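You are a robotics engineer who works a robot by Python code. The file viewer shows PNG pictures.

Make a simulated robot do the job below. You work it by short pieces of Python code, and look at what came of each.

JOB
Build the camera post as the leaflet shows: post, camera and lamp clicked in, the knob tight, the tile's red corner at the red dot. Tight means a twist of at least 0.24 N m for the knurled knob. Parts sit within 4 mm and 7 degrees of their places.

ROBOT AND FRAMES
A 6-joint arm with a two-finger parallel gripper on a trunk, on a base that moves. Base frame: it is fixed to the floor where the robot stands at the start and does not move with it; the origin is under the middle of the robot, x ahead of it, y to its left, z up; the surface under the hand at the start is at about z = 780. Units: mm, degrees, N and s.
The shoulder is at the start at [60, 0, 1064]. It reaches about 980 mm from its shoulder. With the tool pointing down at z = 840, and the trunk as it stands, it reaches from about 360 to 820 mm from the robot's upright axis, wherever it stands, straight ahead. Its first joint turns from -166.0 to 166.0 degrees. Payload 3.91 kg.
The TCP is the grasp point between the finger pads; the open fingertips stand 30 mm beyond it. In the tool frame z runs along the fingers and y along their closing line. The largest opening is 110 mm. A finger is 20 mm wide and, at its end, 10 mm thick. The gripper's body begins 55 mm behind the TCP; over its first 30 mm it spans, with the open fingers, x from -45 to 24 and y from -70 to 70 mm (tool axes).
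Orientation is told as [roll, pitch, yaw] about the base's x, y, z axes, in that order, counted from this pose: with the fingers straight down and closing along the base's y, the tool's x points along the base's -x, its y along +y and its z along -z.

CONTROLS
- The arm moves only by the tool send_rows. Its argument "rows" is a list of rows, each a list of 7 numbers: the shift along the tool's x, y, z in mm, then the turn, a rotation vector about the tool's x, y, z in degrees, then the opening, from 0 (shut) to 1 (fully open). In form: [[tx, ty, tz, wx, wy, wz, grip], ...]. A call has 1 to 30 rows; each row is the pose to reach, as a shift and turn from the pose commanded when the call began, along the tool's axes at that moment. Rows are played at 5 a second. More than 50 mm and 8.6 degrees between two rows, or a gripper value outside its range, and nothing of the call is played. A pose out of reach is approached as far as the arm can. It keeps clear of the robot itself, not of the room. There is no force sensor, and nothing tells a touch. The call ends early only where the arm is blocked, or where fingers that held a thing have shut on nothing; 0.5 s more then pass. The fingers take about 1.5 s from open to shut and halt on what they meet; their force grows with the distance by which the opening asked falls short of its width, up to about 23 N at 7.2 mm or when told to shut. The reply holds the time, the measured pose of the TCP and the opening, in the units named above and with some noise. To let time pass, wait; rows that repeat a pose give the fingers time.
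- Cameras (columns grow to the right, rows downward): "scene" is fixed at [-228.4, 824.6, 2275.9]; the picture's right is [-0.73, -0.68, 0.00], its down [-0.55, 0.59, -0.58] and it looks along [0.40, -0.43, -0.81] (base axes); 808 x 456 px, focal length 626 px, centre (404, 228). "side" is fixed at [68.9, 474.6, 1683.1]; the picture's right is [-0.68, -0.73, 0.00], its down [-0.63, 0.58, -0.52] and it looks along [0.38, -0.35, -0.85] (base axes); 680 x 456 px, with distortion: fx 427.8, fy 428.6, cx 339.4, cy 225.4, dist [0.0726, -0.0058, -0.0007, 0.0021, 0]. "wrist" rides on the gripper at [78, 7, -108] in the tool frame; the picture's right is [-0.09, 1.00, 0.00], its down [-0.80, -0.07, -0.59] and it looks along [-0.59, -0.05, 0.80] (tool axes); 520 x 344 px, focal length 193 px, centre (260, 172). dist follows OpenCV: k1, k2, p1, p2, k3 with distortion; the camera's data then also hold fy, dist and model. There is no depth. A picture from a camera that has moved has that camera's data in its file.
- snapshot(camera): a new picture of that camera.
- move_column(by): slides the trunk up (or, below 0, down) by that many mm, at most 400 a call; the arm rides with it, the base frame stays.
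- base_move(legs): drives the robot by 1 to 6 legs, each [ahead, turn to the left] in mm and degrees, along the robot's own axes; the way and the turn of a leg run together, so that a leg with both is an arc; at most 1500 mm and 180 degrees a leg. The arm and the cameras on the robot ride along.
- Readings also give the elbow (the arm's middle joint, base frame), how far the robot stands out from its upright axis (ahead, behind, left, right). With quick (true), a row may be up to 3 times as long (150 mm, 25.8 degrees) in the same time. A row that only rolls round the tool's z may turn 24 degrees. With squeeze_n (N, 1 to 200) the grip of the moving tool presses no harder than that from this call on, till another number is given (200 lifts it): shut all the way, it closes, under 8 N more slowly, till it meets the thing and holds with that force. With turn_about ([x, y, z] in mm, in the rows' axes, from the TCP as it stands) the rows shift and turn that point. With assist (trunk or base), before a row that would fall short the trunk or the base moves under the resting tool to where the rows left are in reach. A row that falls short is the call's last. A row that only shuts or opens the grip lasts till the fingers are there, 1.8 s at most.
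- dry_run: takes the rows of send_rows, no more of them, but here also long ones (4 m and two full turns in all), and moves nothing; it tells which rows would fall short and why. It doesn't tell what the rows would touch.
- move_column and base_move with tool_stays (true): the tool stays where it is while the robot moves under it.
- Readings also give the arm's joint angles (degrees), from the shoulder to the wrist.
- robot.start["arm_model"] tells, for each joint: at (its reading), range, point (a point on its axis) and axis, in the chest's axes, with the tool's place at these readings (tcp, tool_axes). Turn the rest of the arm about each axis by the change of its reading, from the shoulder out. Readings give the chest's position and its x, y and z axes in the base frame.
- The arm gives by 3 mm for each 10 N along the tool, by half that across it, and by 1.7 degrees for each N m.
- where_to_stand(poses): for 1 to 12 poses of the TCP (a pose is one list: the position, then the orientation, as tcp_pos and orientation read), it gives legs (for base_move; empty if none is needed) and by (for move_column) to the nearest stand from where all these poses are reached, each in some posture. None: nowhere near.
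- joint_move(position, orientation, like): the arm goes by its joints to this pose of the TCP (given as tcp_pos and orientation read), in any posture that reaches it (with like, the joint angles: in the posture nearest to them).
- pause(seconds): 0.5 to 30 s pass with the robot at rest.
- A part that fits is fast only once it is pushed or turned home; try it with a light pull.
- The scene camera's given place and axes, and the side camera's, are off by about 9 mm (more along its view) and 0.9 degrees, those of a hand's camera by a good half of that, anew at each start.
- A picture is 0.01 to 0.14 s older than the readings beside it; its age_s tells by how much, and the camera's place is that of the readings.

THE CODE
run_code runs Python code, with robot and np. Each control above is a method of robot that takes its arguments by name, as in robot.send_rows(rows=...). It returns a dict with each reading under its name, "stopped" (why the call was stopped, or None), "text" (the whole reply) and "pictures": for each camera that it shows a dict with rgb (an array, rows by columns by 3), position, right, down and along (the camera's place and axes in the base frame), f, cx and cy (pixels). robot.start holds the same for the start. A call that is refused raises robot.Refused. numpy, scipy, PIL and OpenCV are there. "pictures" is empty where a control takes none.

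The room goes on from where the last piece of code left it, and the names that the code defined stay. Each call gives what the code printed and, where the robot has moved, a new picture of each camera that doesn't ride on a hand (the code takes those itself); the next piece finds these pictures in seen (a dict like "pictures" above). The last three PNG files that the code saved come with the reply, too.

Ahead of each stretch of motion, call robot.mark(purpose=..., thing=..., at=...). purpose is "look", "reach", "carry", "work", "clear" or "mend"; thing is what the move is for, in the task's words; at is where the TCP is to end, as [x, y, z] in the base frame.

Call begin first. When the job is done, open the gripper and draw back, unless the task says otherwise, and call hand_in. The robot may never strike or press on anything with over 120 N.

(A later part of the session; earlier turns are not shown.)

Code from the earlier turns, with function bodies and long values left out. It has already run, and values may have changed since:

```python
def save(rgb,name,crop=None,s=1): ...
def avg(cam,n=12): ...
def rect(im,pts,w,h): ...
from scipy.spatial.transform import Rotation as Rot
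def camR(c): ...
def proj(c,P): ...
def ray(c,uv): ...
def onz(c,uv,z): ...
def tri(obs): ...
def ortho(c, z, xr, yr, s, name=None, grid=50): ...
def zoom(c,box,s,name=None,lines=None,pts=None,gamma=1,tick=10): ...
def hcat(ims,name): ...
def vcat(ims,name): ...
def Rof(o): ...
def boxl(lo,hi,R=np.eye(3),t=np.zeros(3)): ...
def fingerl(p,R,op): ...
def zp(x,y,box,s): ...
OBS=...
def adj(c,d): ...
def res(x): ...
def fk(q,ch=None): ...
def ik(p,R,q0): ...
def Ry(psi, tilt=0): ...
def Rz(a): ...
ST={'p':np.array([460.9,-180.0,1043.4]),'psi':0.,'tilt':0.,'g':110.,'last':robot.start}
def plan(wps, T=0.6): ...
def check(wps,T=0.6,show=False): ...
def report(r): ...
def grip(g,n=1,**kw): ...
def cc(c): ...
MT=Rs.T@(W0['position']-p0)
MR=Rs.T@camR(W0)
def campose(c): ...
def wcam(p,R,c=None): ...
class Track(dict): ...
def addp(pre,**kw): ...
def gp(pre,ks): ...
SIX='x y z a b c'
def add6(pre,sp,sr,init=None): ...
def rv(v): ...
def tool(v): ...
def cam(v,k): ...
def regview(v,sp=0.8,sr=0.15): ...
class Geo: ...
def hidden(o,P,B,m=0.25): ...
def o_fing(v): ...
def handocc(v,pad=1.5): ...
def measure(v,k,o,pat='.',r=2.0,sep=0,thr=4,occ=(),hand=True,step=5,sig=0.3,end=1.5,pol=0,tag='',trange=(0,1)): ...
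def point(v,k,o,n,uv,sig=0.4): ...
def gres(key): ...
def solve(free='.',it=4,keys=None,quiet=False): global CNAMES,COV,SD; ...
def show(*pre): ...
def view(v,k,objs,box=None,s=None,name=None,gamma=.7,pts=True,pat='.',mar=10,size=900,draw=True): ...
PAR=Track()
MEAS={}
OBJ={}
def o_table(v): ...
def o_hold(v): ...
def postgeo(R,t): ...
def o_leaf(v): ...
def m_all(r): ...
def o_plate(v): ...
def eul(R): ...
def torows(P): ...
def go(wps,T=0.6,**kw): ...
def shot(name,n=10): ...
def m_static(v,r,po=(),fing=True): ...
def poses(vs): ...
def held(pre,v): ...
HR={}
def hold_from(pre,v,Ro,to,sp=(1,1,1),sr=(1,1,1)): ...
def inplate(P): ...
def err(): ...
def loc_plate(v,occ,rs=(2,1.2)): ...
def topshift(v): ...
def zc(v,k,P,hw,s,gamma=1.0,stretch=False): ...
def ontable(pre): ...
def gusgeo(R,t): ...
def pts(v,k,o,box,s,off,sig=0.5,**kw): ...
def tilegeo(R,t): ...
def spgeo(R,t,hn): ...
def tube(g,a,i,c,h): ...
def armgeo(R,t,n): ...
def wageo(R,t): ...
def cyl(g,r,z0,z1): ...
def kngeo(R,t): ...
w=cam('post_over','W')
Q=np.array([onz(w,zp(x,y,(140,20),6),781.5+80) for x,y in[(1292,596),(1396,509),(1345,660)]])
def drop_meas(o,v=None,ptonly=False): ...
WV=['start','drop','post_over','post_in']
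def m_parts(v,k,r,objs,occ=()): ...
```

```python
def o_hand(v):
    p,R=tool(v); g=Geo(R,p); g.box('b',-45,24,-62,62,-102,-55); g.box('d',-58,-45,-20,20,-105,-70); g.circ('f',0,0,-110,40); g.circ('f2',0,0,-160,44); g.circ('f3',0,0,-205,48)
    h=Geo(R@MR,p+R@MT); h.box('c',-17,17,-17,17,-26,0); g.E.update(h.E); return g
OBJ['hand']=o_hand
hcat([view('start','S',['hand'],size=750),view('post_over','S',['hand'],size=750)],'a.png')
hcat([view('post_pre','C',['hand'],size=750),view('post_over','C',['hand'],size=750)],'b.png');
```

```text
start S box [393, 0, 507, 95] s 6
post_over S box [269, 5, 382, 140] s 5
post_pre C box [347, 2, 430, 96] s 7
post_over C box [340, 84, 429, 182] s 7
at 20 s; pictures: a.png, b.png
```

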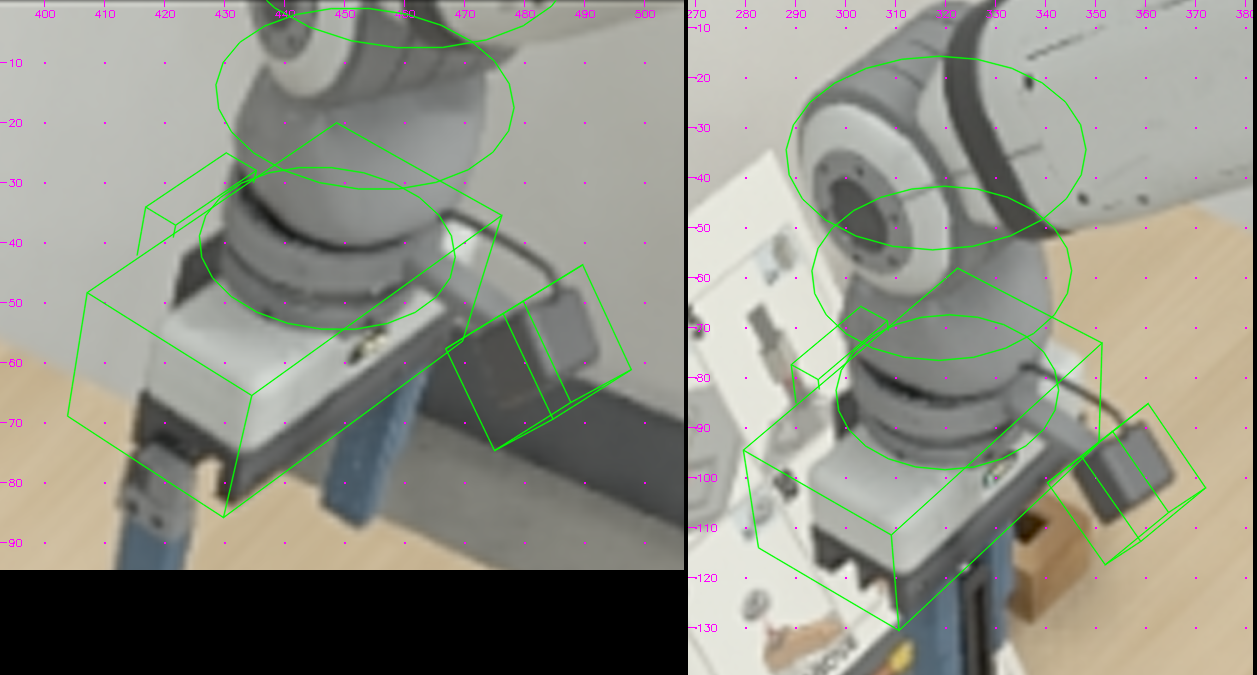

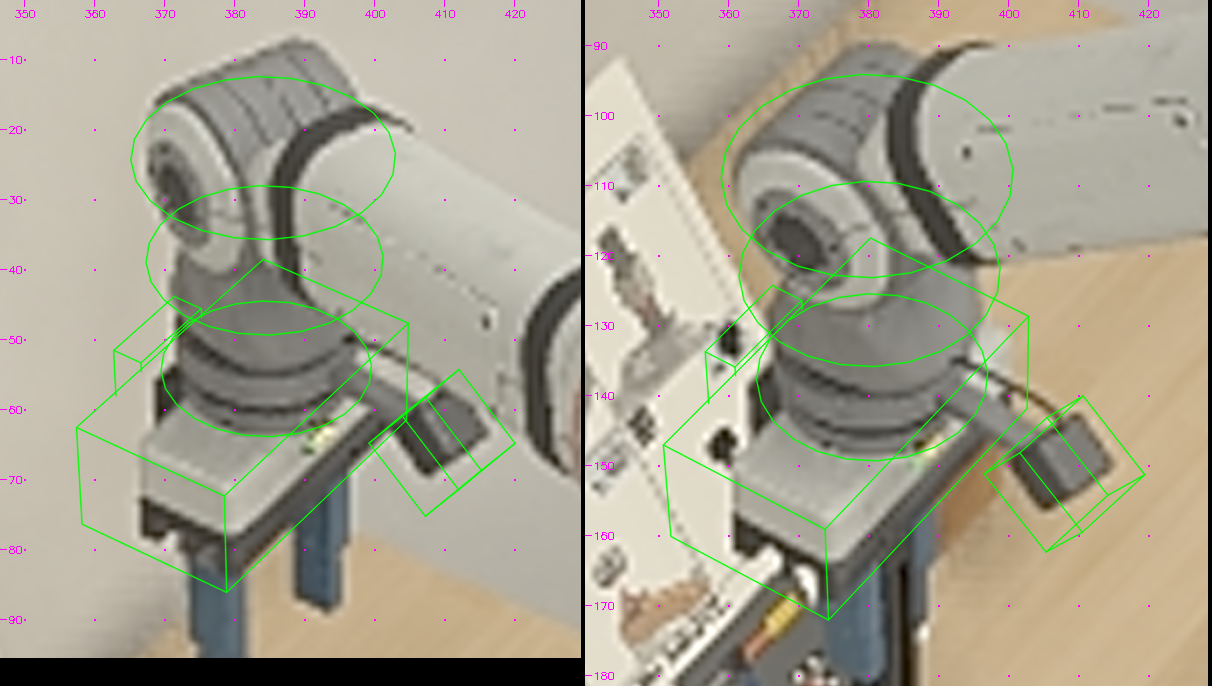

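```python
addp('postP',x=(0,.4),y=(0,.4),z=(10.3,.5),a=(0,.2),b=(0,.2),c=(0,.7))
def onplate(pre,yaw=0):
    g=OBJ['plate']('start'); d=gp(pre,SIX); return g.R@rv(d[3:])@rv([0,0,yaw]), g.w(d[:3])
def plateRT(): return rv([0,0,PAR['P.yaw']]), np.r_[gp('P','x y'),PAR['T.z']]
def onplate(pre,yaw=0):
    R,t=plateRT(); d=gp(pre,SIX); return R@rv(d[3:])@rv([0,0,yaw]), R@d[:3]+t
def PL(x,y,z): R,t=plateRT(); return R@np.array([x,y,z],float)+t
OBJ['postP']=lambda v:postgeo(*onplate('postP'))
def simplebox(x,y,yaw,a,b,h):
    def f(v): g=Geo(Rz(yaw),[x,y,781]); g.box('b',-a,a,-b,b,0,h); return g
    return f
OBJ['cam_']=simplebox(468,308,5,26,28,45); OBJ['lamp_']=simplebox(368,-90,0,32,16,52)
def o_leafbox(v): g=o_leaf(v); g.occ(0,PAR['L.h'],0,PAR['L.w'],-5,0); return g
def o_tabbox(v): g=o_table(v); g.occ(0,610,0,1250,-30,0); return g
OBJ['leaf_']=o_leafbox; OBJ['table_']=o_tabbox
SCENE=['postP','plate','hold','leaf_','table_','cam_','lamp_','gA','gB','t0','s1','s2','b0','o0','w0','k0']
def boxpts(lo,hi,st=5):
    ax=[np.linspace(a,b,max(2,int((b-a)/st)+1)) for a,b in zip(lo,hi)]; G=np.stack(np.meshgrid(*ax,indexing='ij'),-1).reshape(-1,3); return G[((G==lo)|(G==hi)).any(1)]
HP=np.vstack([boxpts([-24,-62,-100],[24,62,-55]),boxpts([-46,-35,-105],[-24,35,-55]),boxpts([-14,-14,-26],[14,14,0])@MR.T+MT,boxpts([24,-5,-135],[85,20,-108])]+[np.array([[r*np.cos(a),r*np.sin(a),z] for a in np.linspace(0,6.28,40)]) for z,r in [(z,38) for z in range(-100,-170,-8)]+[(z,52) for z in range(-170,-250,-8)]])
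def fingpts(op):
    F=np.vstack([boxpts([-10,op/2,3],[10,op/2+10,30],3),boxpts([-10,op/2,-55],[10,op/2+15,3],4)]); return np.vstack([F,F*[1,-1,1]])
def sdist(P,B):
    m=1e9
    for R,t,lo,hi in B:
        q=(P-t)@R; dd=np.maximum(lo-q,q-hi); m=min(m,(np.linalg.norm(np.maximum(dd,0),axis=1)+np.minimum(dd.max(1),0)).min())
    return m
def clear(wps,T=0.6,heldo=None,hv=None,minop=0,lim=25):
    P=check(wps,T); P0=np.vstack([np.r_[ST['p'],ST['psi'],ST['tilt'],ST['g']],P]); Pd=np.array([a+(b-a)*f for a,b in zip(P0[:-1],P0[1:]) for f in(.34,.67,1)])
    Bs={o:OBJ[o]('start').B for o in SCENE}; out={}; q=np.array(ST['last']['joint angles']); HO=None
    if heldo:
        p,R=tool(hv); HO=np.vstack([(boxpts(lo,hi,4)@Rb.T+t-p)@R for Rb,t,lo,hi in OBJ[heldo](hv).B])
    for i,k in enumerate(Pd):
        R=Ry(k[3],k[4]); sets={'hand':(HP@R.T+k[:3],0),'fing':(fingpts(max(k[5],minop))@R.T+k[:3],0)}
        if i%3==2: q,_=ik(k[:3],R,q); J=fk(q)[2]; sets['arm']=(np.linspace(J[3],J[5],40),55)
        if HO is not None: sets['held']=(HO@R.T+k[:3],0)
        for n,(X,rad) in sets.items():
            for o,B in Bs.items():
                if np.linalg.norm(B[0][1][:2]-k[:2])>330 and o not in('leaf_','table_','postP'): continue
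                x=sdist(X,B)-rad
                if x<out.get((n,o),(lim,0))[0]: out[(n,o)]=(round(float(x),1),i//3+1)
    print({a+'-'+b:v for (a,b),v in out.items()}); return P
def tcp_for(Ro,to,tip,psi,tilt): return Ro@np.array(tip,float)+to-Ry(psi,tilt)@[0,0,30]
UP=np.array([0,0,1.])
GT=-38; TIP=[-11,0,21.5]
pB=tcp_for(*ontable('gB'),TIP,PAR['gB.yaw'],GT); print(pB)
wp=[dict(p=[547.2,73.6,980.5],g=40,t=0.6),dict(p=[490,55,1010],v=160),dict(p=pB+UP*70,psi=PAR['gB.yaw'],tilt=GT,g=38),dict(p=pB,v=90)]
P=clear(wp,minop=20); print(robot.dry_run(rows=torows(P))['text'])
for nm,p,psi in(('right',tcp_for(Rz(-80.8),PL(0,-41,10),TIP,-80.8,GT),-80.8),('A',tcp_for(*ontable('gA'),TIP,9,GT),9),('left',tcp_for(Rz(99.2),PL(0,41,10),TIP,99.2,GT),99.2)):
    print(nm,p,ik(p,Ry(psi,GT),[-np.degrees(np.arctan2(p[1],p[0])),40,0,100,0,50,np.degrees(np.arctan2(p[1],p[0]))-psi]))
```

```text
[ 392.54 -270.74  826.1 ]
23 rows; q min [ -8.67  16.34   0.   101.44  -0.    46.39  -0.92] max [ 45.86  49.73   0.   119.14  15.8   70.03  13.71] end [ 45.86  49.73   0.   101.44  15.8   65.26  12.31] max step [5.23 3.31 0.   3.12 1.96 2.75 2.29]
{'hand-postP': (13.7, 3), 'fing-postP': (0.5, 3), 'fing-gB': (13.3, 21), 'fing-table_': (15.3, 23)}
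every row is in reach
right [552.8   25.47 836.1 ] (array([ 10.86,  47.07,   0.  , 105.51,  46.42,  52.98,  32.81]), np.float64(3.573535992485222e-24))
A [434.42 477.61 826.1 ] (array([-44.93,  68.19,   0.  ,  58.32,  21.24,  86.1 ,  28.2 ]), np.float64(9.357612444991613e-26))
left [537.24 121.15 836.1 ] (array([-28.33,  46.83,   0.  , 106.12, -47.23,  52.4 , -32.84]), np.float64(1.080063936560557e-21))
at 20 s; pictures: scene, side
```

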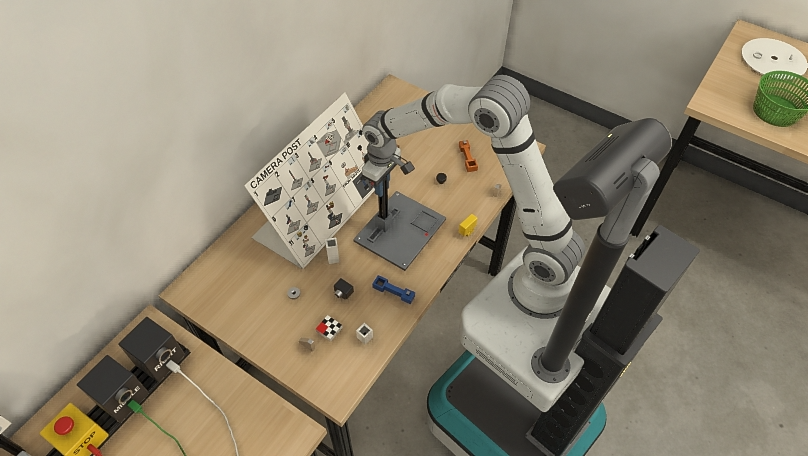

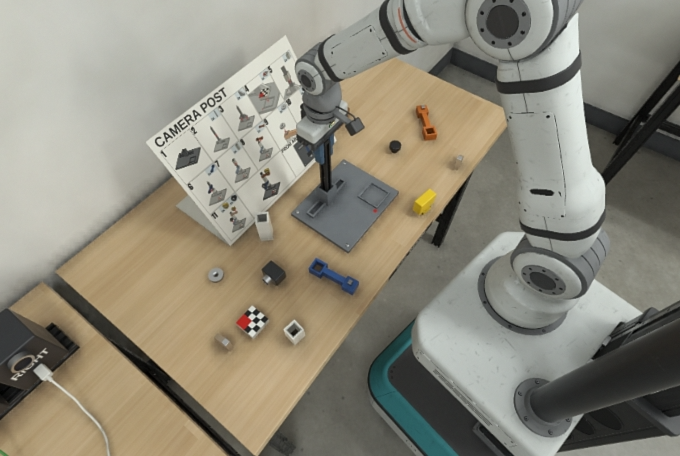

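```python
robot.mark(purpose='clear',thing='post',at=[500,62,1003])
r=grip(40)
r=go([dict(p=[500,64,1003],v=160)],T=0.4)
d=shot('post_rel')
robot.mark(purpose='reach',thing='gusset',at=[float(x) for x in pB])
wp=[dict(p=pB+UP*70,psi=PAR['gB.yaw'],tilt=GT,g=38),dict(p=pB,v=90)]
P=clear(wp); r=go(P)
d=shot('gB_at'); 
hcat([view('gB_at','W',['gB','fing'],(180,80,340,200),6),view('gB_at','S',['gB','fing'],size=600,draw=False)],'a.png')
view('post_rel','W',['postP','plate'],(0,0,520,200),3,'b.png');
```

```text
t 21.8 cmd [547.2  73.6 983.5] 9.2 0.0 | err [-0.4 -1.7 -1.2] rot [-0.23  0.17  0.  ] | fk err [-1.04 -0.21 -1.75] | open 39.8 stopped None | q [-8.7, 24.1, 0.0, 109.4, -0.4, 46.7, -0.3] chest [0.3, 0.1, 1064.2]
t 22.9 cmd [ 500.   64. 1003.] 9.2 0.0 | err [-1.3 -0.5 -1. ] rot [-0.21  0.07  0.  ] | fk err [-1.25 -0.97 -1.25] | open 39.8 stopped None | q [-8.3, 16.7, 0.0, 117.3, -0.4, 46.1, -0.7] chest [0.2, 0.1, 1064.2]
post_rel cam-derived err [-0.12 -0.45 -1.36] [-0.06  0.02 -0.03]
18 rows; q min [ -7.73  16.83   0.   101.44   0.    46.67  -0.26] max [ 45.86  49.73   0.   118.06  15.8   70.03  13.72] end [ 45.86  49.73   0.   101.44  15.8   65.26  12.31] max step [5.32 3.17 0.   2.81 1.89 2.79 2.24]
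{'hand-postP': (21.4, 3), 'fing-gB': (13.3, 16), 'fing-table_': (15.3, 18)}
t 26.8 cmd [ 392.54 -270.74  826.1 ] -69.5 -38.0 | err [ 0.86 -2.26 -2.7 ] rot [-0.24  0.08  0.27] | fk err [ 1.06 -1.99 -1.4 ] | open 39.8 stopped None | q [45.9, 50.1, 0.0, 100.9, 15.5, 65.3, 12.4] chest [0.1, 0.0, 1064.2]
gB_at cam-derived err [ 1.74 -1.68 -0.85] [-0.16 -0.08  0.06]
gB_at W box (180, 80, 340, 200) s 6
gB_at S box [436, 112, 502, 179] s 8
post_rel W box (0, 0, 520, 200) s 3
at 27 s; pictures: scene, side, a.png, b.png
```

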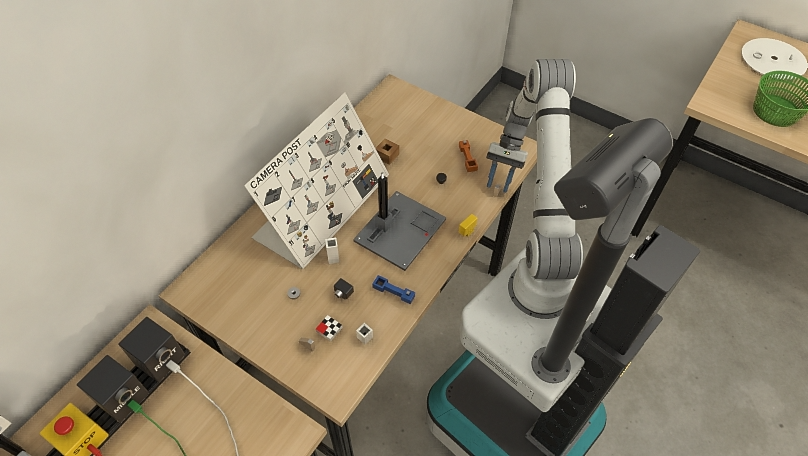

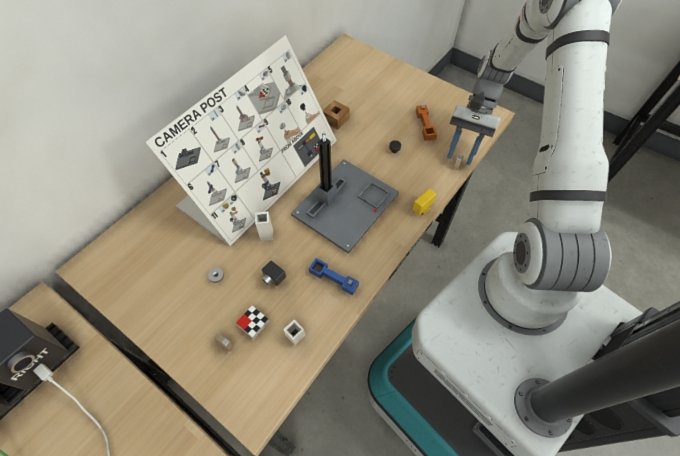

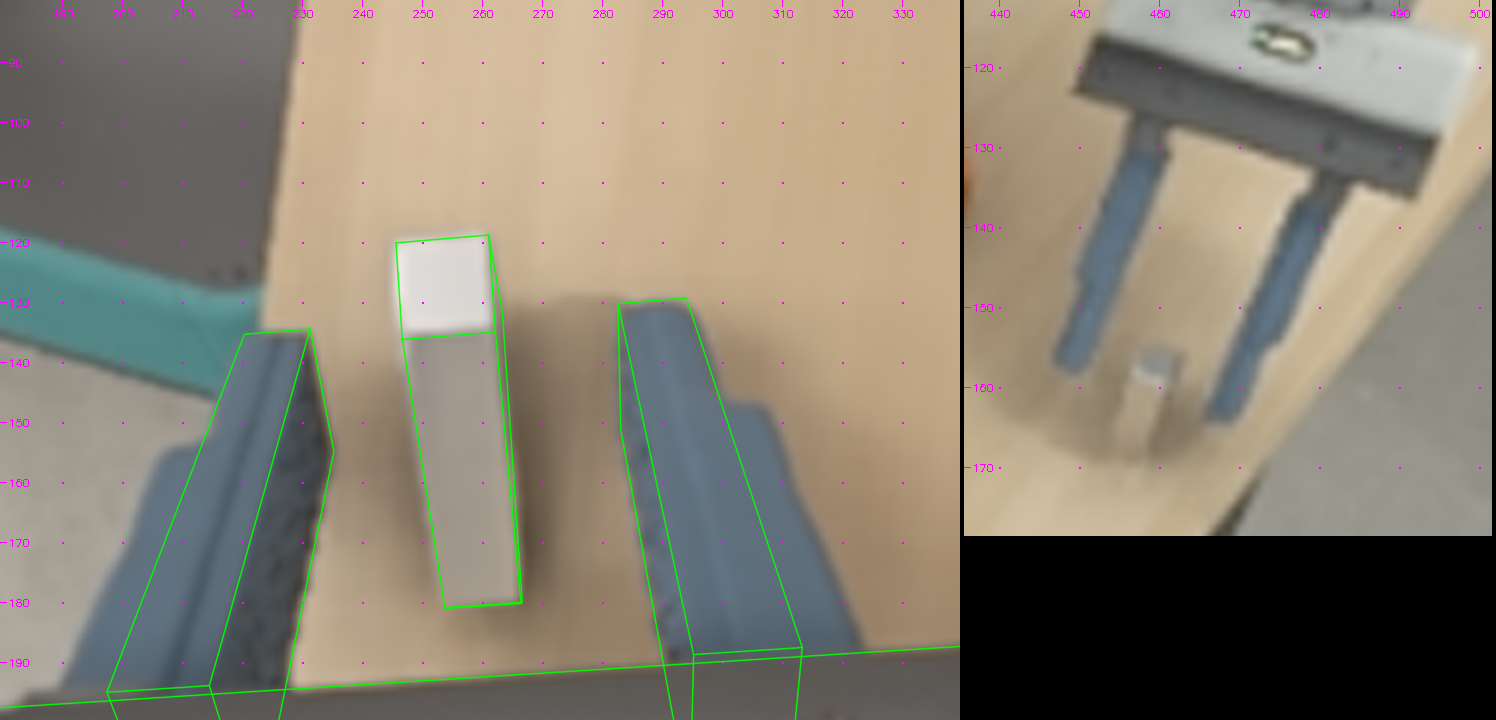

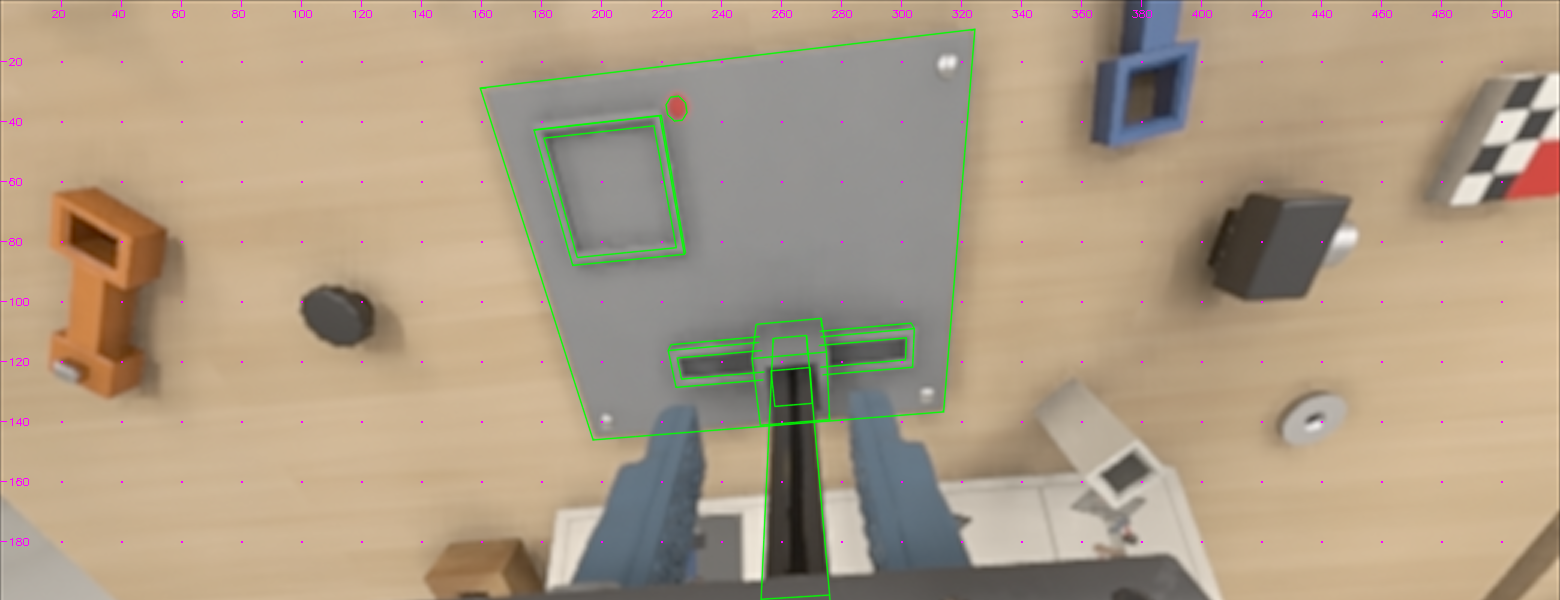

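```python
r=grip(0,n=2); d=shot('gB_grip')
def m_plate(v,r,occ=()):
    measure(v,'W','plate','pt',r=r,step=10,tag='p',occ=occ,sep=2.5); measure(v,'W','plate','st|i|dot',r=min(r,1.5),tag='s',occ=occ)
def m_fing(v,occ=()):
    measure(v,'W','fing','pvNR|mvNL|ptR|mtL',r=1.5,hand=False,occ=occ,trange=(0.35,1),thr=8); measure(v,'W','fing','ptF|mtF',r=1.5,hand=False,end=4,tag='tip',thr=8)
hold_from('gBH','gB_grip',*ontable('gB'),(1,1,1),(.4,.5,.5)); HR['gBH']=Ry(0,GT).T; addp('gBH',y=(0,.4))
OBJ['gBH']=lambda v:gusgeo(*held('gBH',v))
for r_ in(2,1.2):
    v='post_rel'; m_static(v,r_,['postP']); m_plate(v,r_,['postP']); m_parts(v,'W',r_,['t0','s2','b0','o0','w0','k0']); measure(v,'W','postP','bvN',r=r_,trange=(.35,1),step=8); m_fing(v)
    for k in 'SC': measure('gB_at',k,'postP','bvNR|bvFL',r=r_,step=10,sig=.8,tag='v',trange=(.3,1)); measure('gB_at',k,'fing','[pm]v|[pm]tF',r=r_,hand=False,trange=(0.6,1),sig=.7,thr=10)
    for v in('gB_at','gB_grip'):
        m_parts(v,'W',r_,['o0','k0']); m_plate(v,r_); measure(v,'W','table','tN',r=3,step=15,sig=.5,tag='n')
    m_parts('gB_at','W',r_,['gB']); m_fing('gB_at'); measure('gB_grip','W','gBH','t|lF',r=r_,hand=False)
    solve(it=2)
poses(['post_rel','gB_at','gB_grip']); show('W','T','P','postP','gus','gB','gBH'); print(held('gBH','gB_grip')[1])
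view('gB_grip','W',['gBH','o0','k0','plate'],(0,0,520,200),3,'b.png')
view('gB_grip','W',['gBH'],size=700,name='a.png');
```

```text
t 28.0 cmd [ 392.54 -270.74  826.1 ] -69.5 -38.0 | err [ 0.66 -2.46  0.2 ] rot [-0.21  0.    0.2 ] | fk err [ 1.19 -2.06 -0.44] | open 11.0 stopped None | q [45.9, 50.0, 0.0, 100.9, 15.5, 65.4, 12.4] chest [0.1, 0.0, 1064.2]
gB_grip cam-derived err [ 2.35 -1.43 -0.26] [-0.22 -0.13  0.03]
n 2939 med|r| 0.26 step 0.296
n 2940 med|r| 0.26 step 0.109
post_rel     fit-cmd [ 0.06 -0.81 -1.05] [-0.17 -0.05 -0.07] cam [-0.12 -0.45 -1.36] [-0.06  0.02 -0.03] fk [-1.25 -0.97 -1.25] [-0.31  0.06  0.07]
gB_at        fit-cmd [ 1.81 -1.28 -1.44] [-0.14 -0.11  0.2 ] cam [ 1.74 -1.68 -0.85] [-0.16 -0.08  0.06] fk [ 1.06 -1.99 -1.4 ] [-0.21  0.06  0.16]
gB_grip      fit-cmd [ 2.03 -1.1  -0.48] [-0.22 -0.12  0.13] cam [ 2.35 -1.43 -0.26] [-0.22 -0.13  0.03] fk [ 1.19 -2.06 -0.44] [-0.19  0.04  0.17]
W x=2.50(0.14) y=4.63(0.24) z=-2.39(0.50) a=0.05(0.07) b=-0.29(0.05) c=0.15(0.03)
T z=781.06(0.57) yaw=9.43(0.11) x=396.79(0.84) y=-526.43(0.84) d=610.01(30.00) w=1090.00(60.00)
P x=544.95(0.35) y=73.28(0.30) yaw=9.25(0.06) t=10.06(0.30) x0=-134.61(0.23) x1=45.33(0.17) y0=-129.72(0.21) y1=89.90(0.17) h=61.38(0.30) so=18.14(0.06) si=9.72(0.11) gl=68.00(4.00) gw=11.00(2.00) gh=9.34(0.35) gil=63.84(0.16) giw=6.30(0.04) fx=-88.00(4.00) fy=-80.00(4.00) fo=29.50(2.00) fi=26.00(2.00) fh=4.00(2.00) dx=-119.50(0.23) dy=-42.99(0.20) hc=3.35(0.30)
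postP x=0.05(0.36) y=-0.03(0.28) z=10.30(0.50) a=-0.06(0.12) b=0.02(0.17) c=0.04(0.68)
gus L=44.78(0.48) t=11.23(0.18) H=41.75(0.76) a=11.23(0.16) h0=9.30(1.76)
gB x=389.60(0.42) y=-263.50(0.47) yaw=-69.72(0.40)
gBH x=-19.87(0.53) y=-0.09(0.26) z=41.71(0.80) a=0.07(0.34) b=0.04(0.48) c=-0.02(0.47)
[ 391.06 -262.66  780.48]
gB_grip W box (0, 0, 520, 200) s 3
gB_grip W box [236, 108, 277, 190] s 8
at 28 s; pictures: scene, side, b.png, a.png
```

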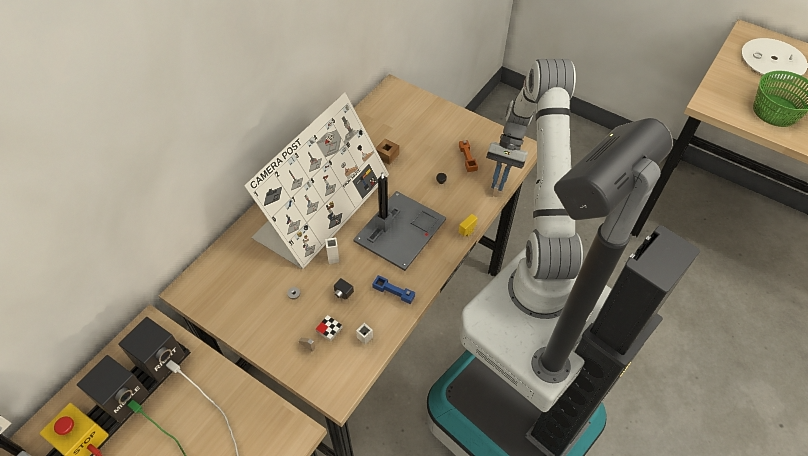

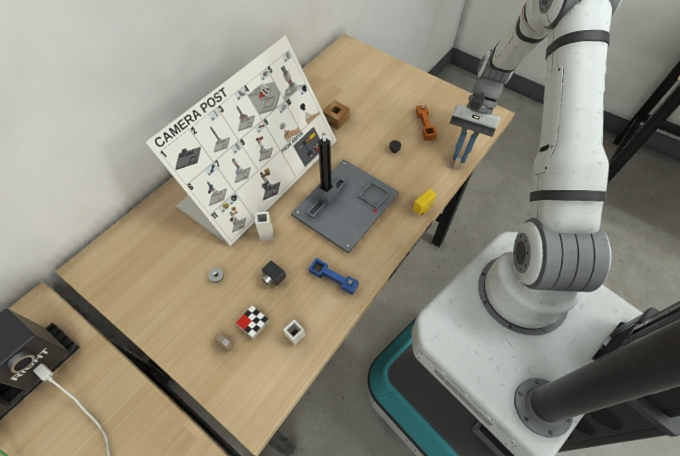

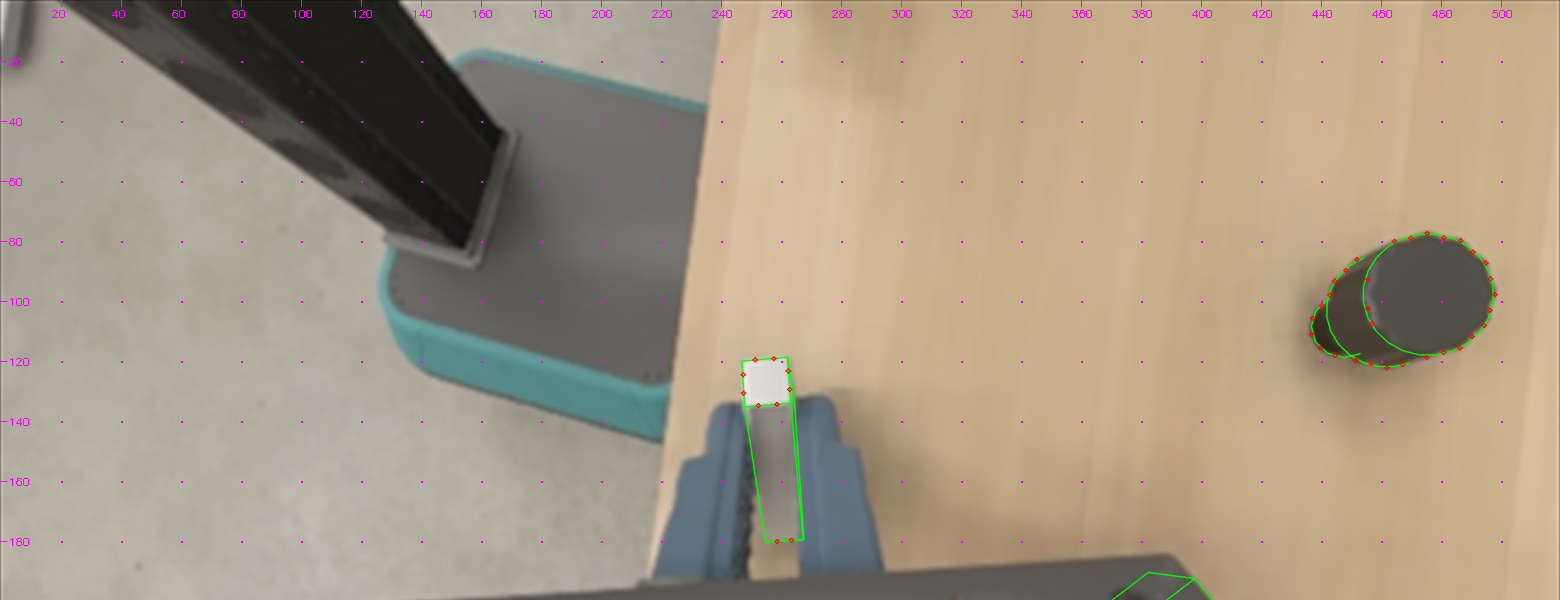

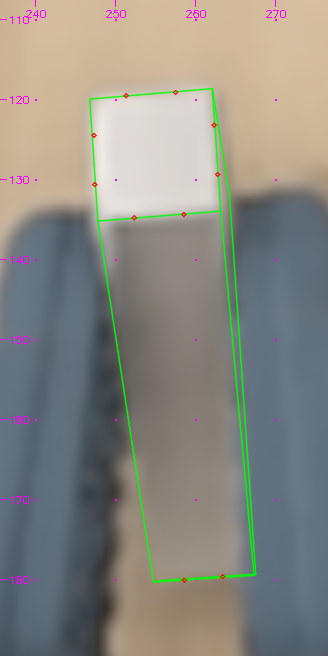

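```python
def tcp_held(pre,target,psi,tilt): return np.array(target)-Ry(psi,tilt)@gp(pre,'x y z')
PY=PAR['P.yaw']; SCENE.remove('gB')
pt_=tcp_held('gBH',PL(0,-43,28),PY-90,GT)
wp=[dict(p=ST['p']+[5,8,45],v=110),dict(p=tcp_held('gBH',PL(0,-75,52),PY-90,GT),psi=PY-90,v=170),dict(p=pt_,v=70)]
P=clear(wp,heldo='gBH',hv='gB_grip',minop=11)
robot.mark(purpose='carry',thing='gusset',at=[float(x) for x in tcp_held('gBH',PL(0,-41,10),PY-90,GT)])
r=go(P); d=shot('gB_over'); v='gB_over'
view(v,'W',['gBH','plate','postP'],(100,0,420,200),5,'a.png',gamma=.6);
```

```text
17 rows; q min [ 11.32  42.24   0.   101.58  15.82  54.51  12.44] max [ 45.78  49.29   0.   106.84  45.07  67.65  35.22] end [ 11.32  45.07   0.   105.56  45.07  54.51  34.33] max step [3.47 1.85 0.   1.16 3.03 1.34 2.64]
{'fing-table_': (16.5, 1), 'held-table_': (1.2, 1), 'held-plate': (2.5, 17), 'fing-plate': (8.5, 17), 'held-postP': (11.2, 17), 'fing-postP': (17.3, 17)}
t 31.8 cmd [553.57  20.97 854.17] -80.8 -38.0 | err [-0.17 -0.47 -2.27] rot [-0.17 -0.19  0.53] | fk err [-0.55 -1.41 -1.38] | open 11.0 stopped None | q [11.5, 45.2, 0.0, 105.6, 44.8, 54.3, 33.8] chest [0.2, 0.1, 1064.2]
gB_over cam-derived err [-0.41 -1.24 -1.55] [-0.2  -0.3   0.18]
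gB_over W box (100, 0, 420, 200) s 5
at 32 s; pictures: scene, side, a.png
```

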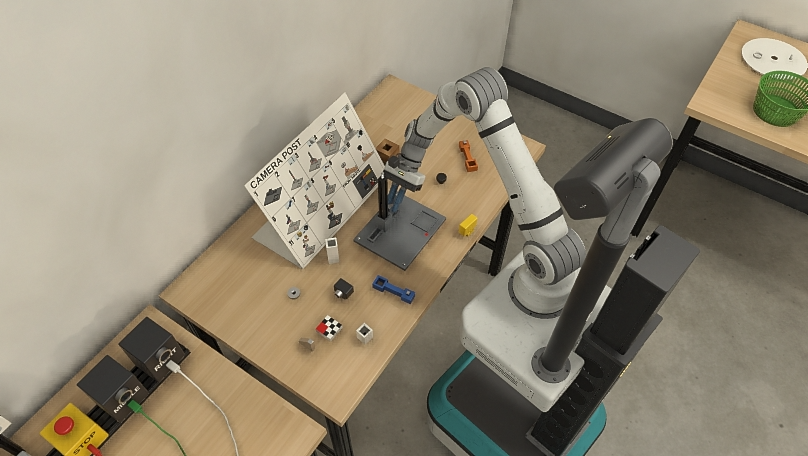

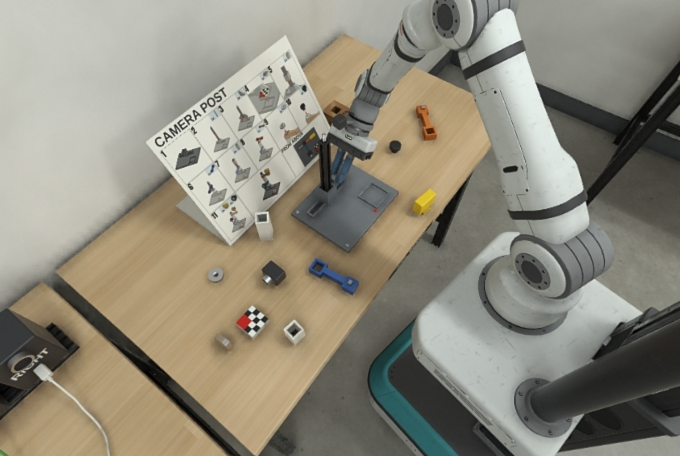

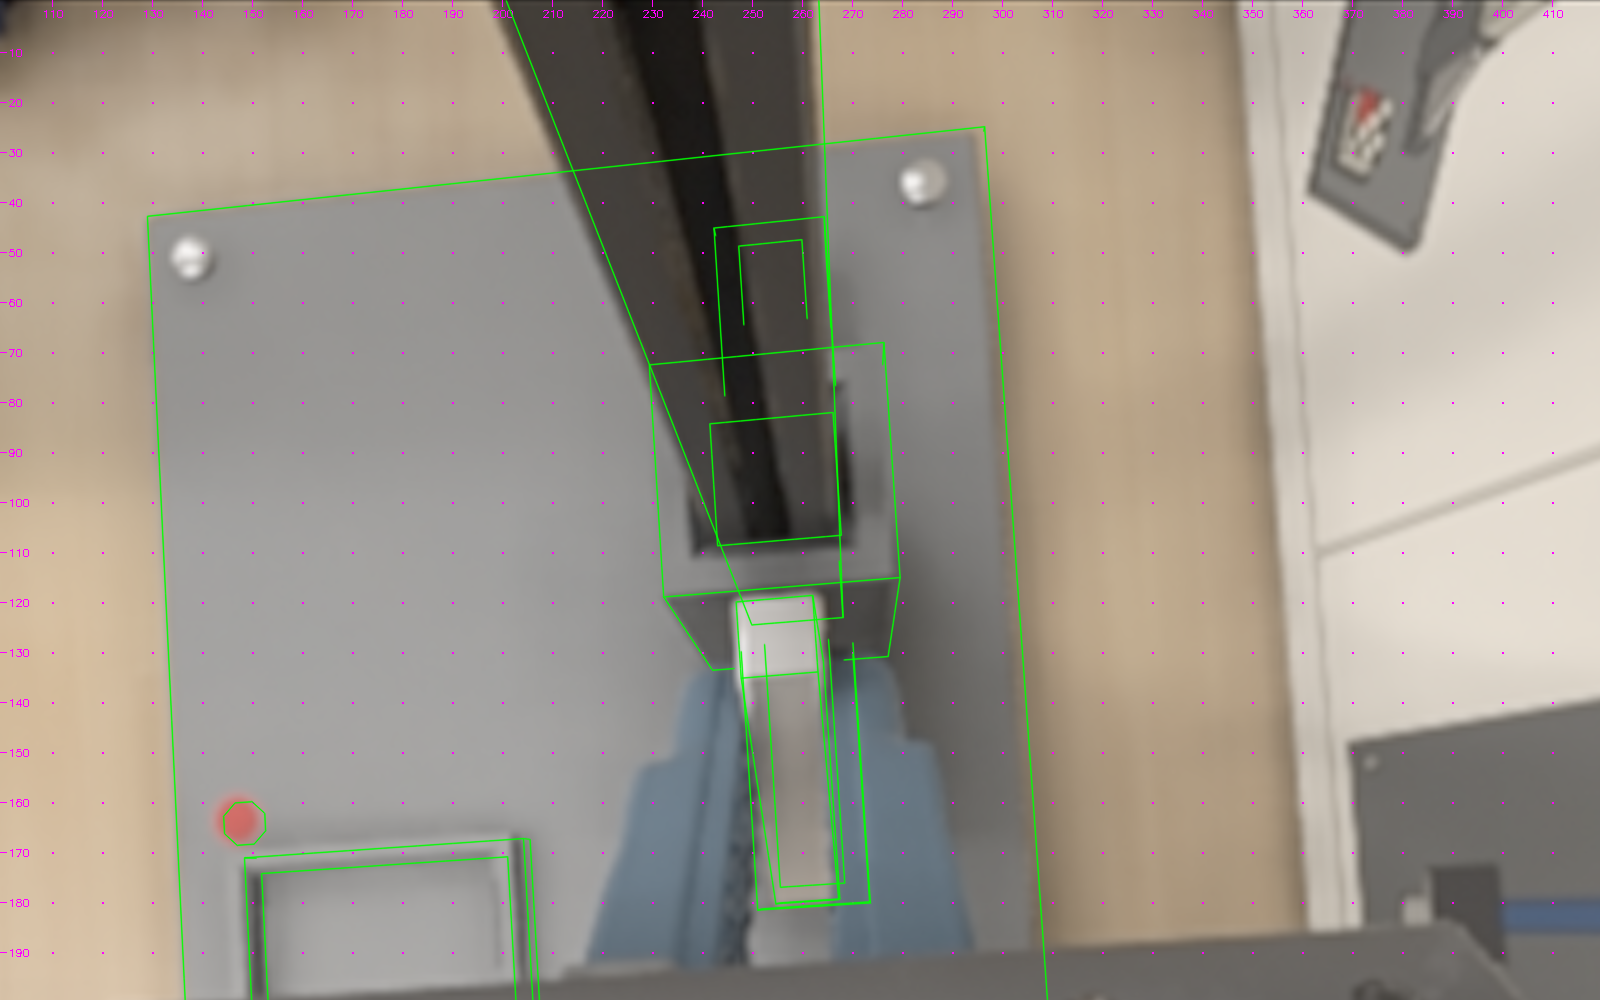

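```python
def relplate(pre,v):
    R,t=held(pre,v); Rp,tp=plateRT(); e=Rot.from_matrix(Rp.T@R).as_euler('ZYX',degrees=True); print(pre,v,'in plate',Rp.T@(t-tp),'yaw,pitch,roll',e,'up',np.degrees((Rp.T@R)[:2,2])); return Rp.T@(t-tp)
v='gB_over'
for r_ in(2,1.2):
    m_static(v,r_,['postP','gBH']); m_plate(v,r_,['postP','gBH']); measure(v,'W','postP','bv',r=r_,trange=(.3,1),step=12,thr=10); measure(v,'W','gBH','t[NF]|lF',r=r_,hand=False)
    solve(it=2)
poses([v]); show('W','T','P','postP','gBH'); relplate('gBH',v)
view(v,'W',['gBH','plate','postP'],(210,60,310,190),8,'a.png',gamma=.6);
```

```text
n 3050 med|r| 0.28 step 0.225
n 3053 med|r| 0.27 step 0.096
gB_over      fit-cmd [ 0.35 -1.32 -1.05] [-0.2  -0.3   0.13] cam [-0.41 -1.24 -1.55] [-0.2  -0.3   0.18] fk [-0.55 -1.41 -1.38] [-0.2  -0.24  0.4 ]
W x=2.47(0.14) y=4.60(0.23) z=-2.80(0.47) a=0.01(0.06) b=-0.28(0.05) c=0.15(0.03)
T z=781.23(0.55) yaw=9.40(0.11) x=396.53(0.82) y=-526.51(0.83) d=610.00(30.00) w=1090.00(60.00)
P x=544.84(0.32) y=73.28(0.28) yaw=9.25(0.06) t=10.28(0.29) x0=-134.49(0.22) x1=45.31(0.15) y0=-129.66(0.20) y1=89.81(0.16) h=61.40(0.29) so=18.11(0.05) si=9.72(0.11) gl=68.00(4.00) gw=11.00(2.00) gh=9.20(0.33) gil=63.83(0.16) giw=6.30(0.04) fx=-88.00(4.00) fy=-80.00(4.00) fo=29.50(2.00) fi=26.00(2.00) fh=4.00(2.00) dx=-119.77(0.21) dy=-42.82(0.17) hc=3.26(0.29)
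postP x=0.43(0.21) y=-0.25(0.27) z=10.30(0.50) a=-0.07(0.11) b=-0.06(0.11) c=0.25(0.67)
gBH x=-19.78(0.51) y=-0.09(0.26) z=41.52(0.79) a=0.06(0.34) b=0.05(0.47) c=-0.02(0.46)
gBH gB_over in plate [  0.44 -44.62  26.95] yaw,pitch,roll [-89.88  -0.2    0.33] up [-0.33  0.2 ]
gB_over W box (210, 60, 310, 190) s 8
at 32 s; pictures: a.png
```

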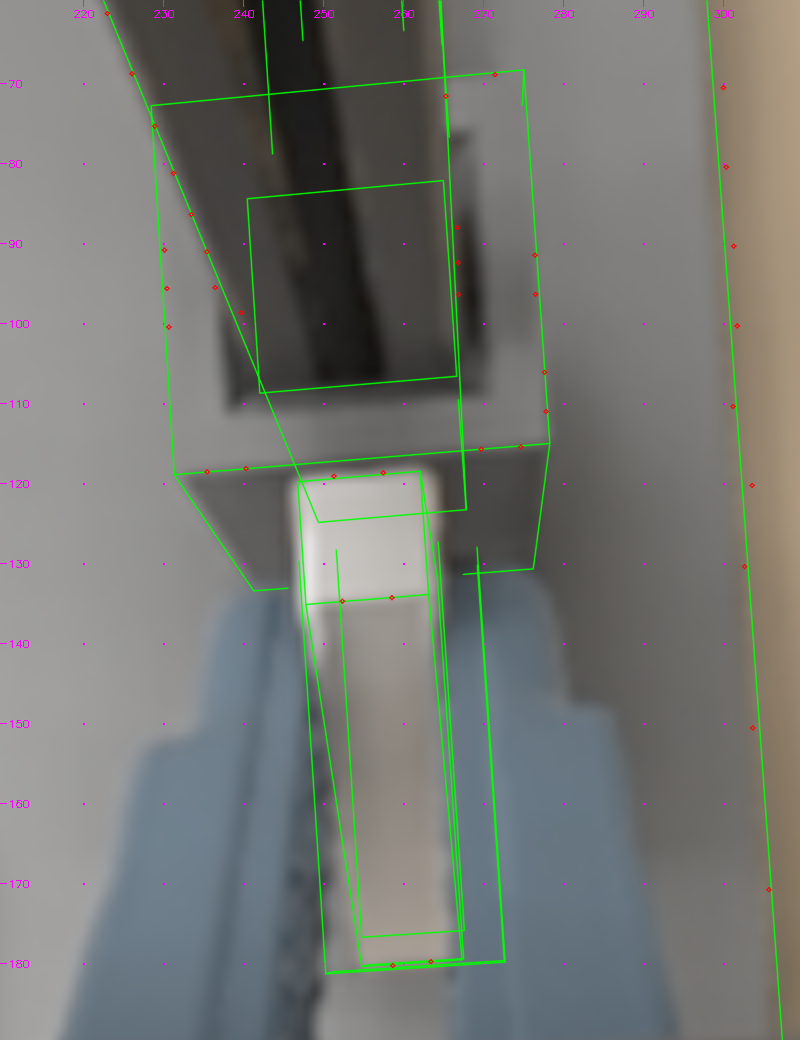

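```python
def dPL(x,y,z): return plateRT()[0]@np.array([x,y,z],float)
p=ST['p'].copy()
r=go([dict(p=p+dPL(-0.4,3.6,-2),v=12),dict(p=p+dPL(-0.4,3.6,-17.3),v=25)],T=0.4)
v='gB_in'; d=shot(v)
def loc(v,occ,parts=(),rs=(2.5,1.2),extra=''):
    for r_ in rs:
        m_static(v,r_,occ,fing=False); m_plate(v,r_,occ); m_parts(v,'W',r_,parts,occ=[o for o in occ if o not in parts]); solve('v_'+v+r'\.'+extra,it=2,quiet=True)
    poses([v])
loc(v,['postP','gBH']); relplate('gBH',v)
hcat([view(v,'W',['gBH','plate'],(210,60,310,190),6,gamma=.6),view(v,'S',['gBH'],mar=20,size=700,draw=False)],'a.png');
```

```text
t 33.4 cmd [552.59  24.45 836.87] -80.8 -38.0 | err [-0.89 -1.55  0.53] rot [-0.06 -0.25  0.47] | fk err [-1.64 -2.07  0.53] | open 11.0 stopped None | q [11.2, 47.0, 0.0, 105.5, 46.0, 53.1, 32.4] chest [-1.2, -0.4, 1064.6]
gB_in cam-derived err [-0.25 -2.27  1.03] [-0.22 -0.43  0.29]
gB_in        fit-cmd [ 0.3  -1.25  1.1 ] [-0.06 -0.34  0.2 ] cam [-0.25 -2.27  1.03] [-0.22 -0.43  0.29] fk [-1.64 -2.07  0.53] [-0.07 -0.21  0.35]
gBH gB_in in plate [  0.03 -40.84  11.83] yaw,pitch,roll [-89.82  -0.06   0.38] up [-0.38  0.06]
gB_in W box (210, 60, 310, 190) s 6
gB_in S box [308, 158, 363, 214] s 12
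at 33 s; pictures: scene, side, a.png
```

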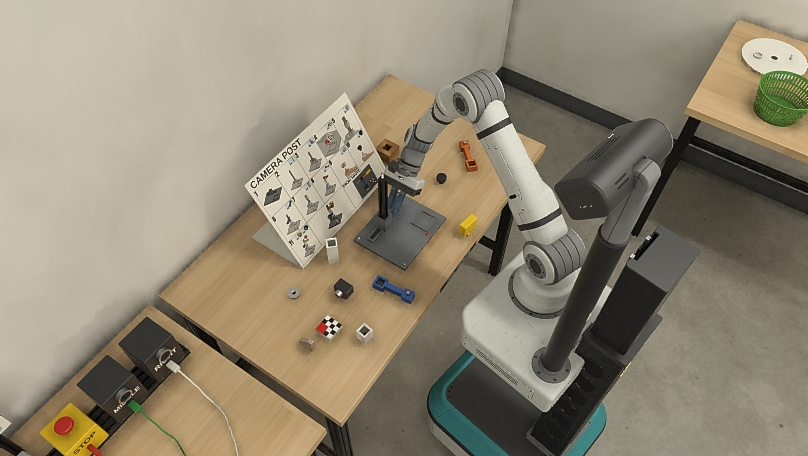

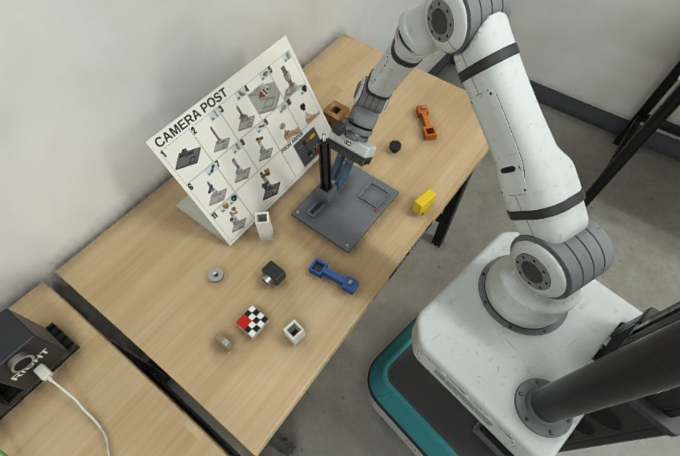

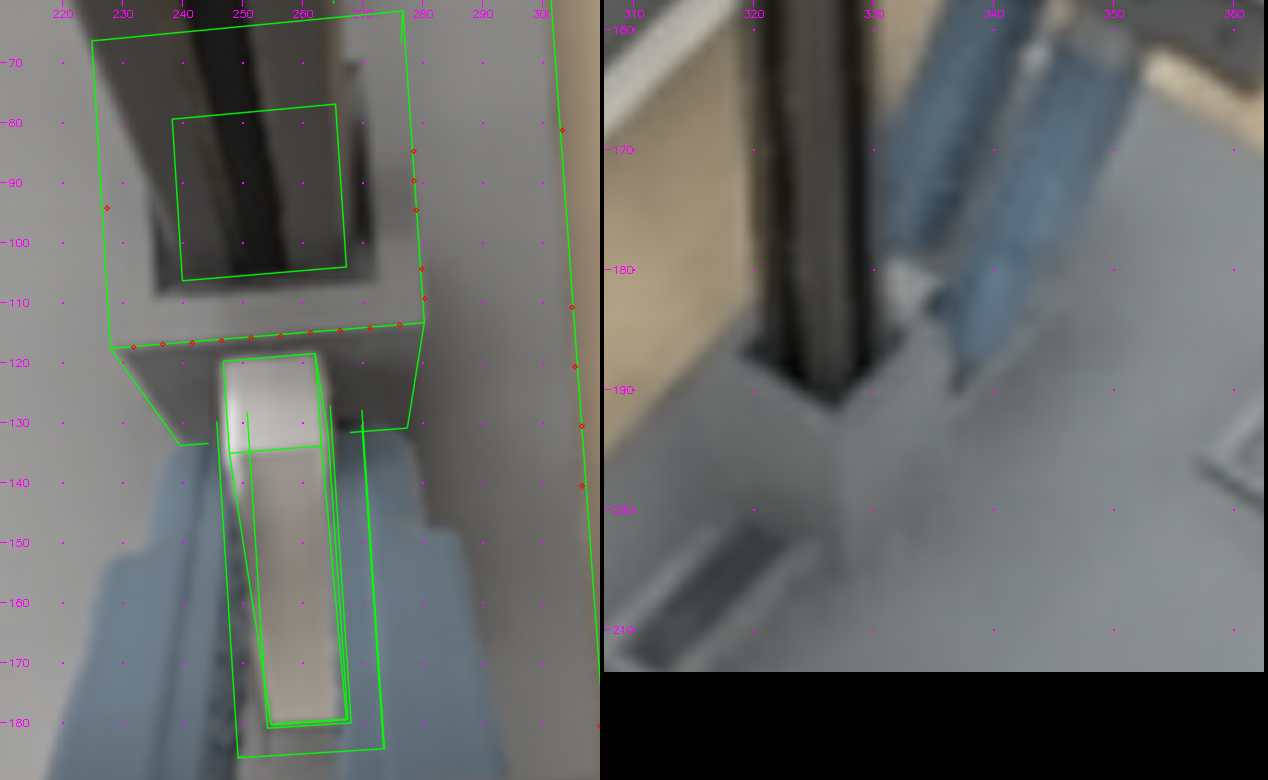

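```python
addp('gBP',x=(0,1),y=(-41,1),z=(11,1),a=(0,.5),b=(0,.5),c=(0,1.5)); OBJ['gBP']=lambda v:gusgeo(*onplate('gBP',-90)); SCENE.append('gBP')
pc=ST['p']+dPL(0,-25,55)
robot.mark(purpose='clear',thing='gusset',at=[float(x) for x in pc])
r=grip(36)
P=clear([dict(p=pc,v=130)],T=0.4); r=go(P); v='gB_rel'; d=shot(v)
loc(v,['postP','gBP'],['gBP'],extra='|gBP'); show('gBP')
view(v,'W',['gBP','plate'],(120,20,360,200),6,'a.png',gamma=.6,draw=False)
pA=tcp_for(*ontable('gA'),TIP,PAR['gA.yaw'],GT)+[0,0,.5]; print(pA)
wp=[dict(p=[430,20,915],psi=-70),dict(p=[405,170,915],psi=-45),dict(p=pA+UP*65,psi=PAR['gA.yaw']),dict(p=pA,v=90)]
P=clear(wp,lim=40); print(robot.dry_run(rows=torows(P))['text'])
```

```text
t 34.2 cmd [552.59  24.45 836.87] -80.8 -38.0 | err [-0.89 -2.15 -1.57] rot [-0.06 -0.25  0.47] | fk err [-1.48 -2.06 -1.53] | open 36.0 stopped None | q [11.2, 47.2, 0.0, 105.5, 46.1, 53.0, 32.2] chest [-0.7, -0.5, 1064.3]
5 rows; q min [ 11.19  41.45   0.   104.45  41.63  53.53  33.21] max [ 13.5   46.49   0.   105.47  45.84  58.73  37.21] end [ 13.5   41.45   0.   104.45  41.63  58.73  37.21] max step [0.84 1.85 0.   0.36 1.55 1.88 1.46]
{'fing-postP': (16.1, 1), 'fing-plate': (5.7, 1), 'fing-gBP': (12.2, 2)}
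t 35.6 cmd [556.61  -0.22 891.87] -80.8 -38.0 | err [ 0.79 -1.28 -1.77] rot [-0.06 -0.25  0.47] | fk err [ 1.35 -2.01 -0.87] | open 36.0 stopped None | q [13.7, 41.7, 0.0, 104.3, 41.4, 58.6, 36.6] chest [1.0, -0.2, 1064.9]
gB_rel cam-derived err [ 0.32 -1.53 -1.15] [-0.15 -0.29  0.19]
gB_rel       fit-cmd [ 1.28 -1.34 -1.59] [-0.06 -0.32  0.26] cam [ 0.32 -1.53 -1.15] [-0.15 -0.29  0.19] fk [ 1.35 -2.01 -0.87] [-0.13 -0.32  0.42]
gBP x=-0.40(0.30) y=-40.39(0.46) z=11.23(0.94) a=-0.09(0.48) b=-0.17(0.47) c=0.70(0.66)
gB_rel W box (120, 20, 360, 200) s 6
[433.99 477.66 826.87]
22 rows; q min [-44.97  29.5    0.    58.39  21.16  55.81  25.84] max [ 13.51  68.09   0.   124.81  41.51  88.7   36.57] end [-44.97  68.09   0.    58.39  21.2   86.14  28.16] max step [6.18 4.85 0.   9.54 2.21 5.26 3.05]
{'fing-postP': (23.7, 3), 'fing-plate': (39.9, 3), 'hand-postP': (13.6, 9), 'arm-postP': (13.4, 9), 'fing-gA': (12.4, 22), 'fing-t0': (15.1, 22), 'fing-table_': (15.8, 22)}
every row is in reach
at 36 s; pictures: scene, side, a.png
```

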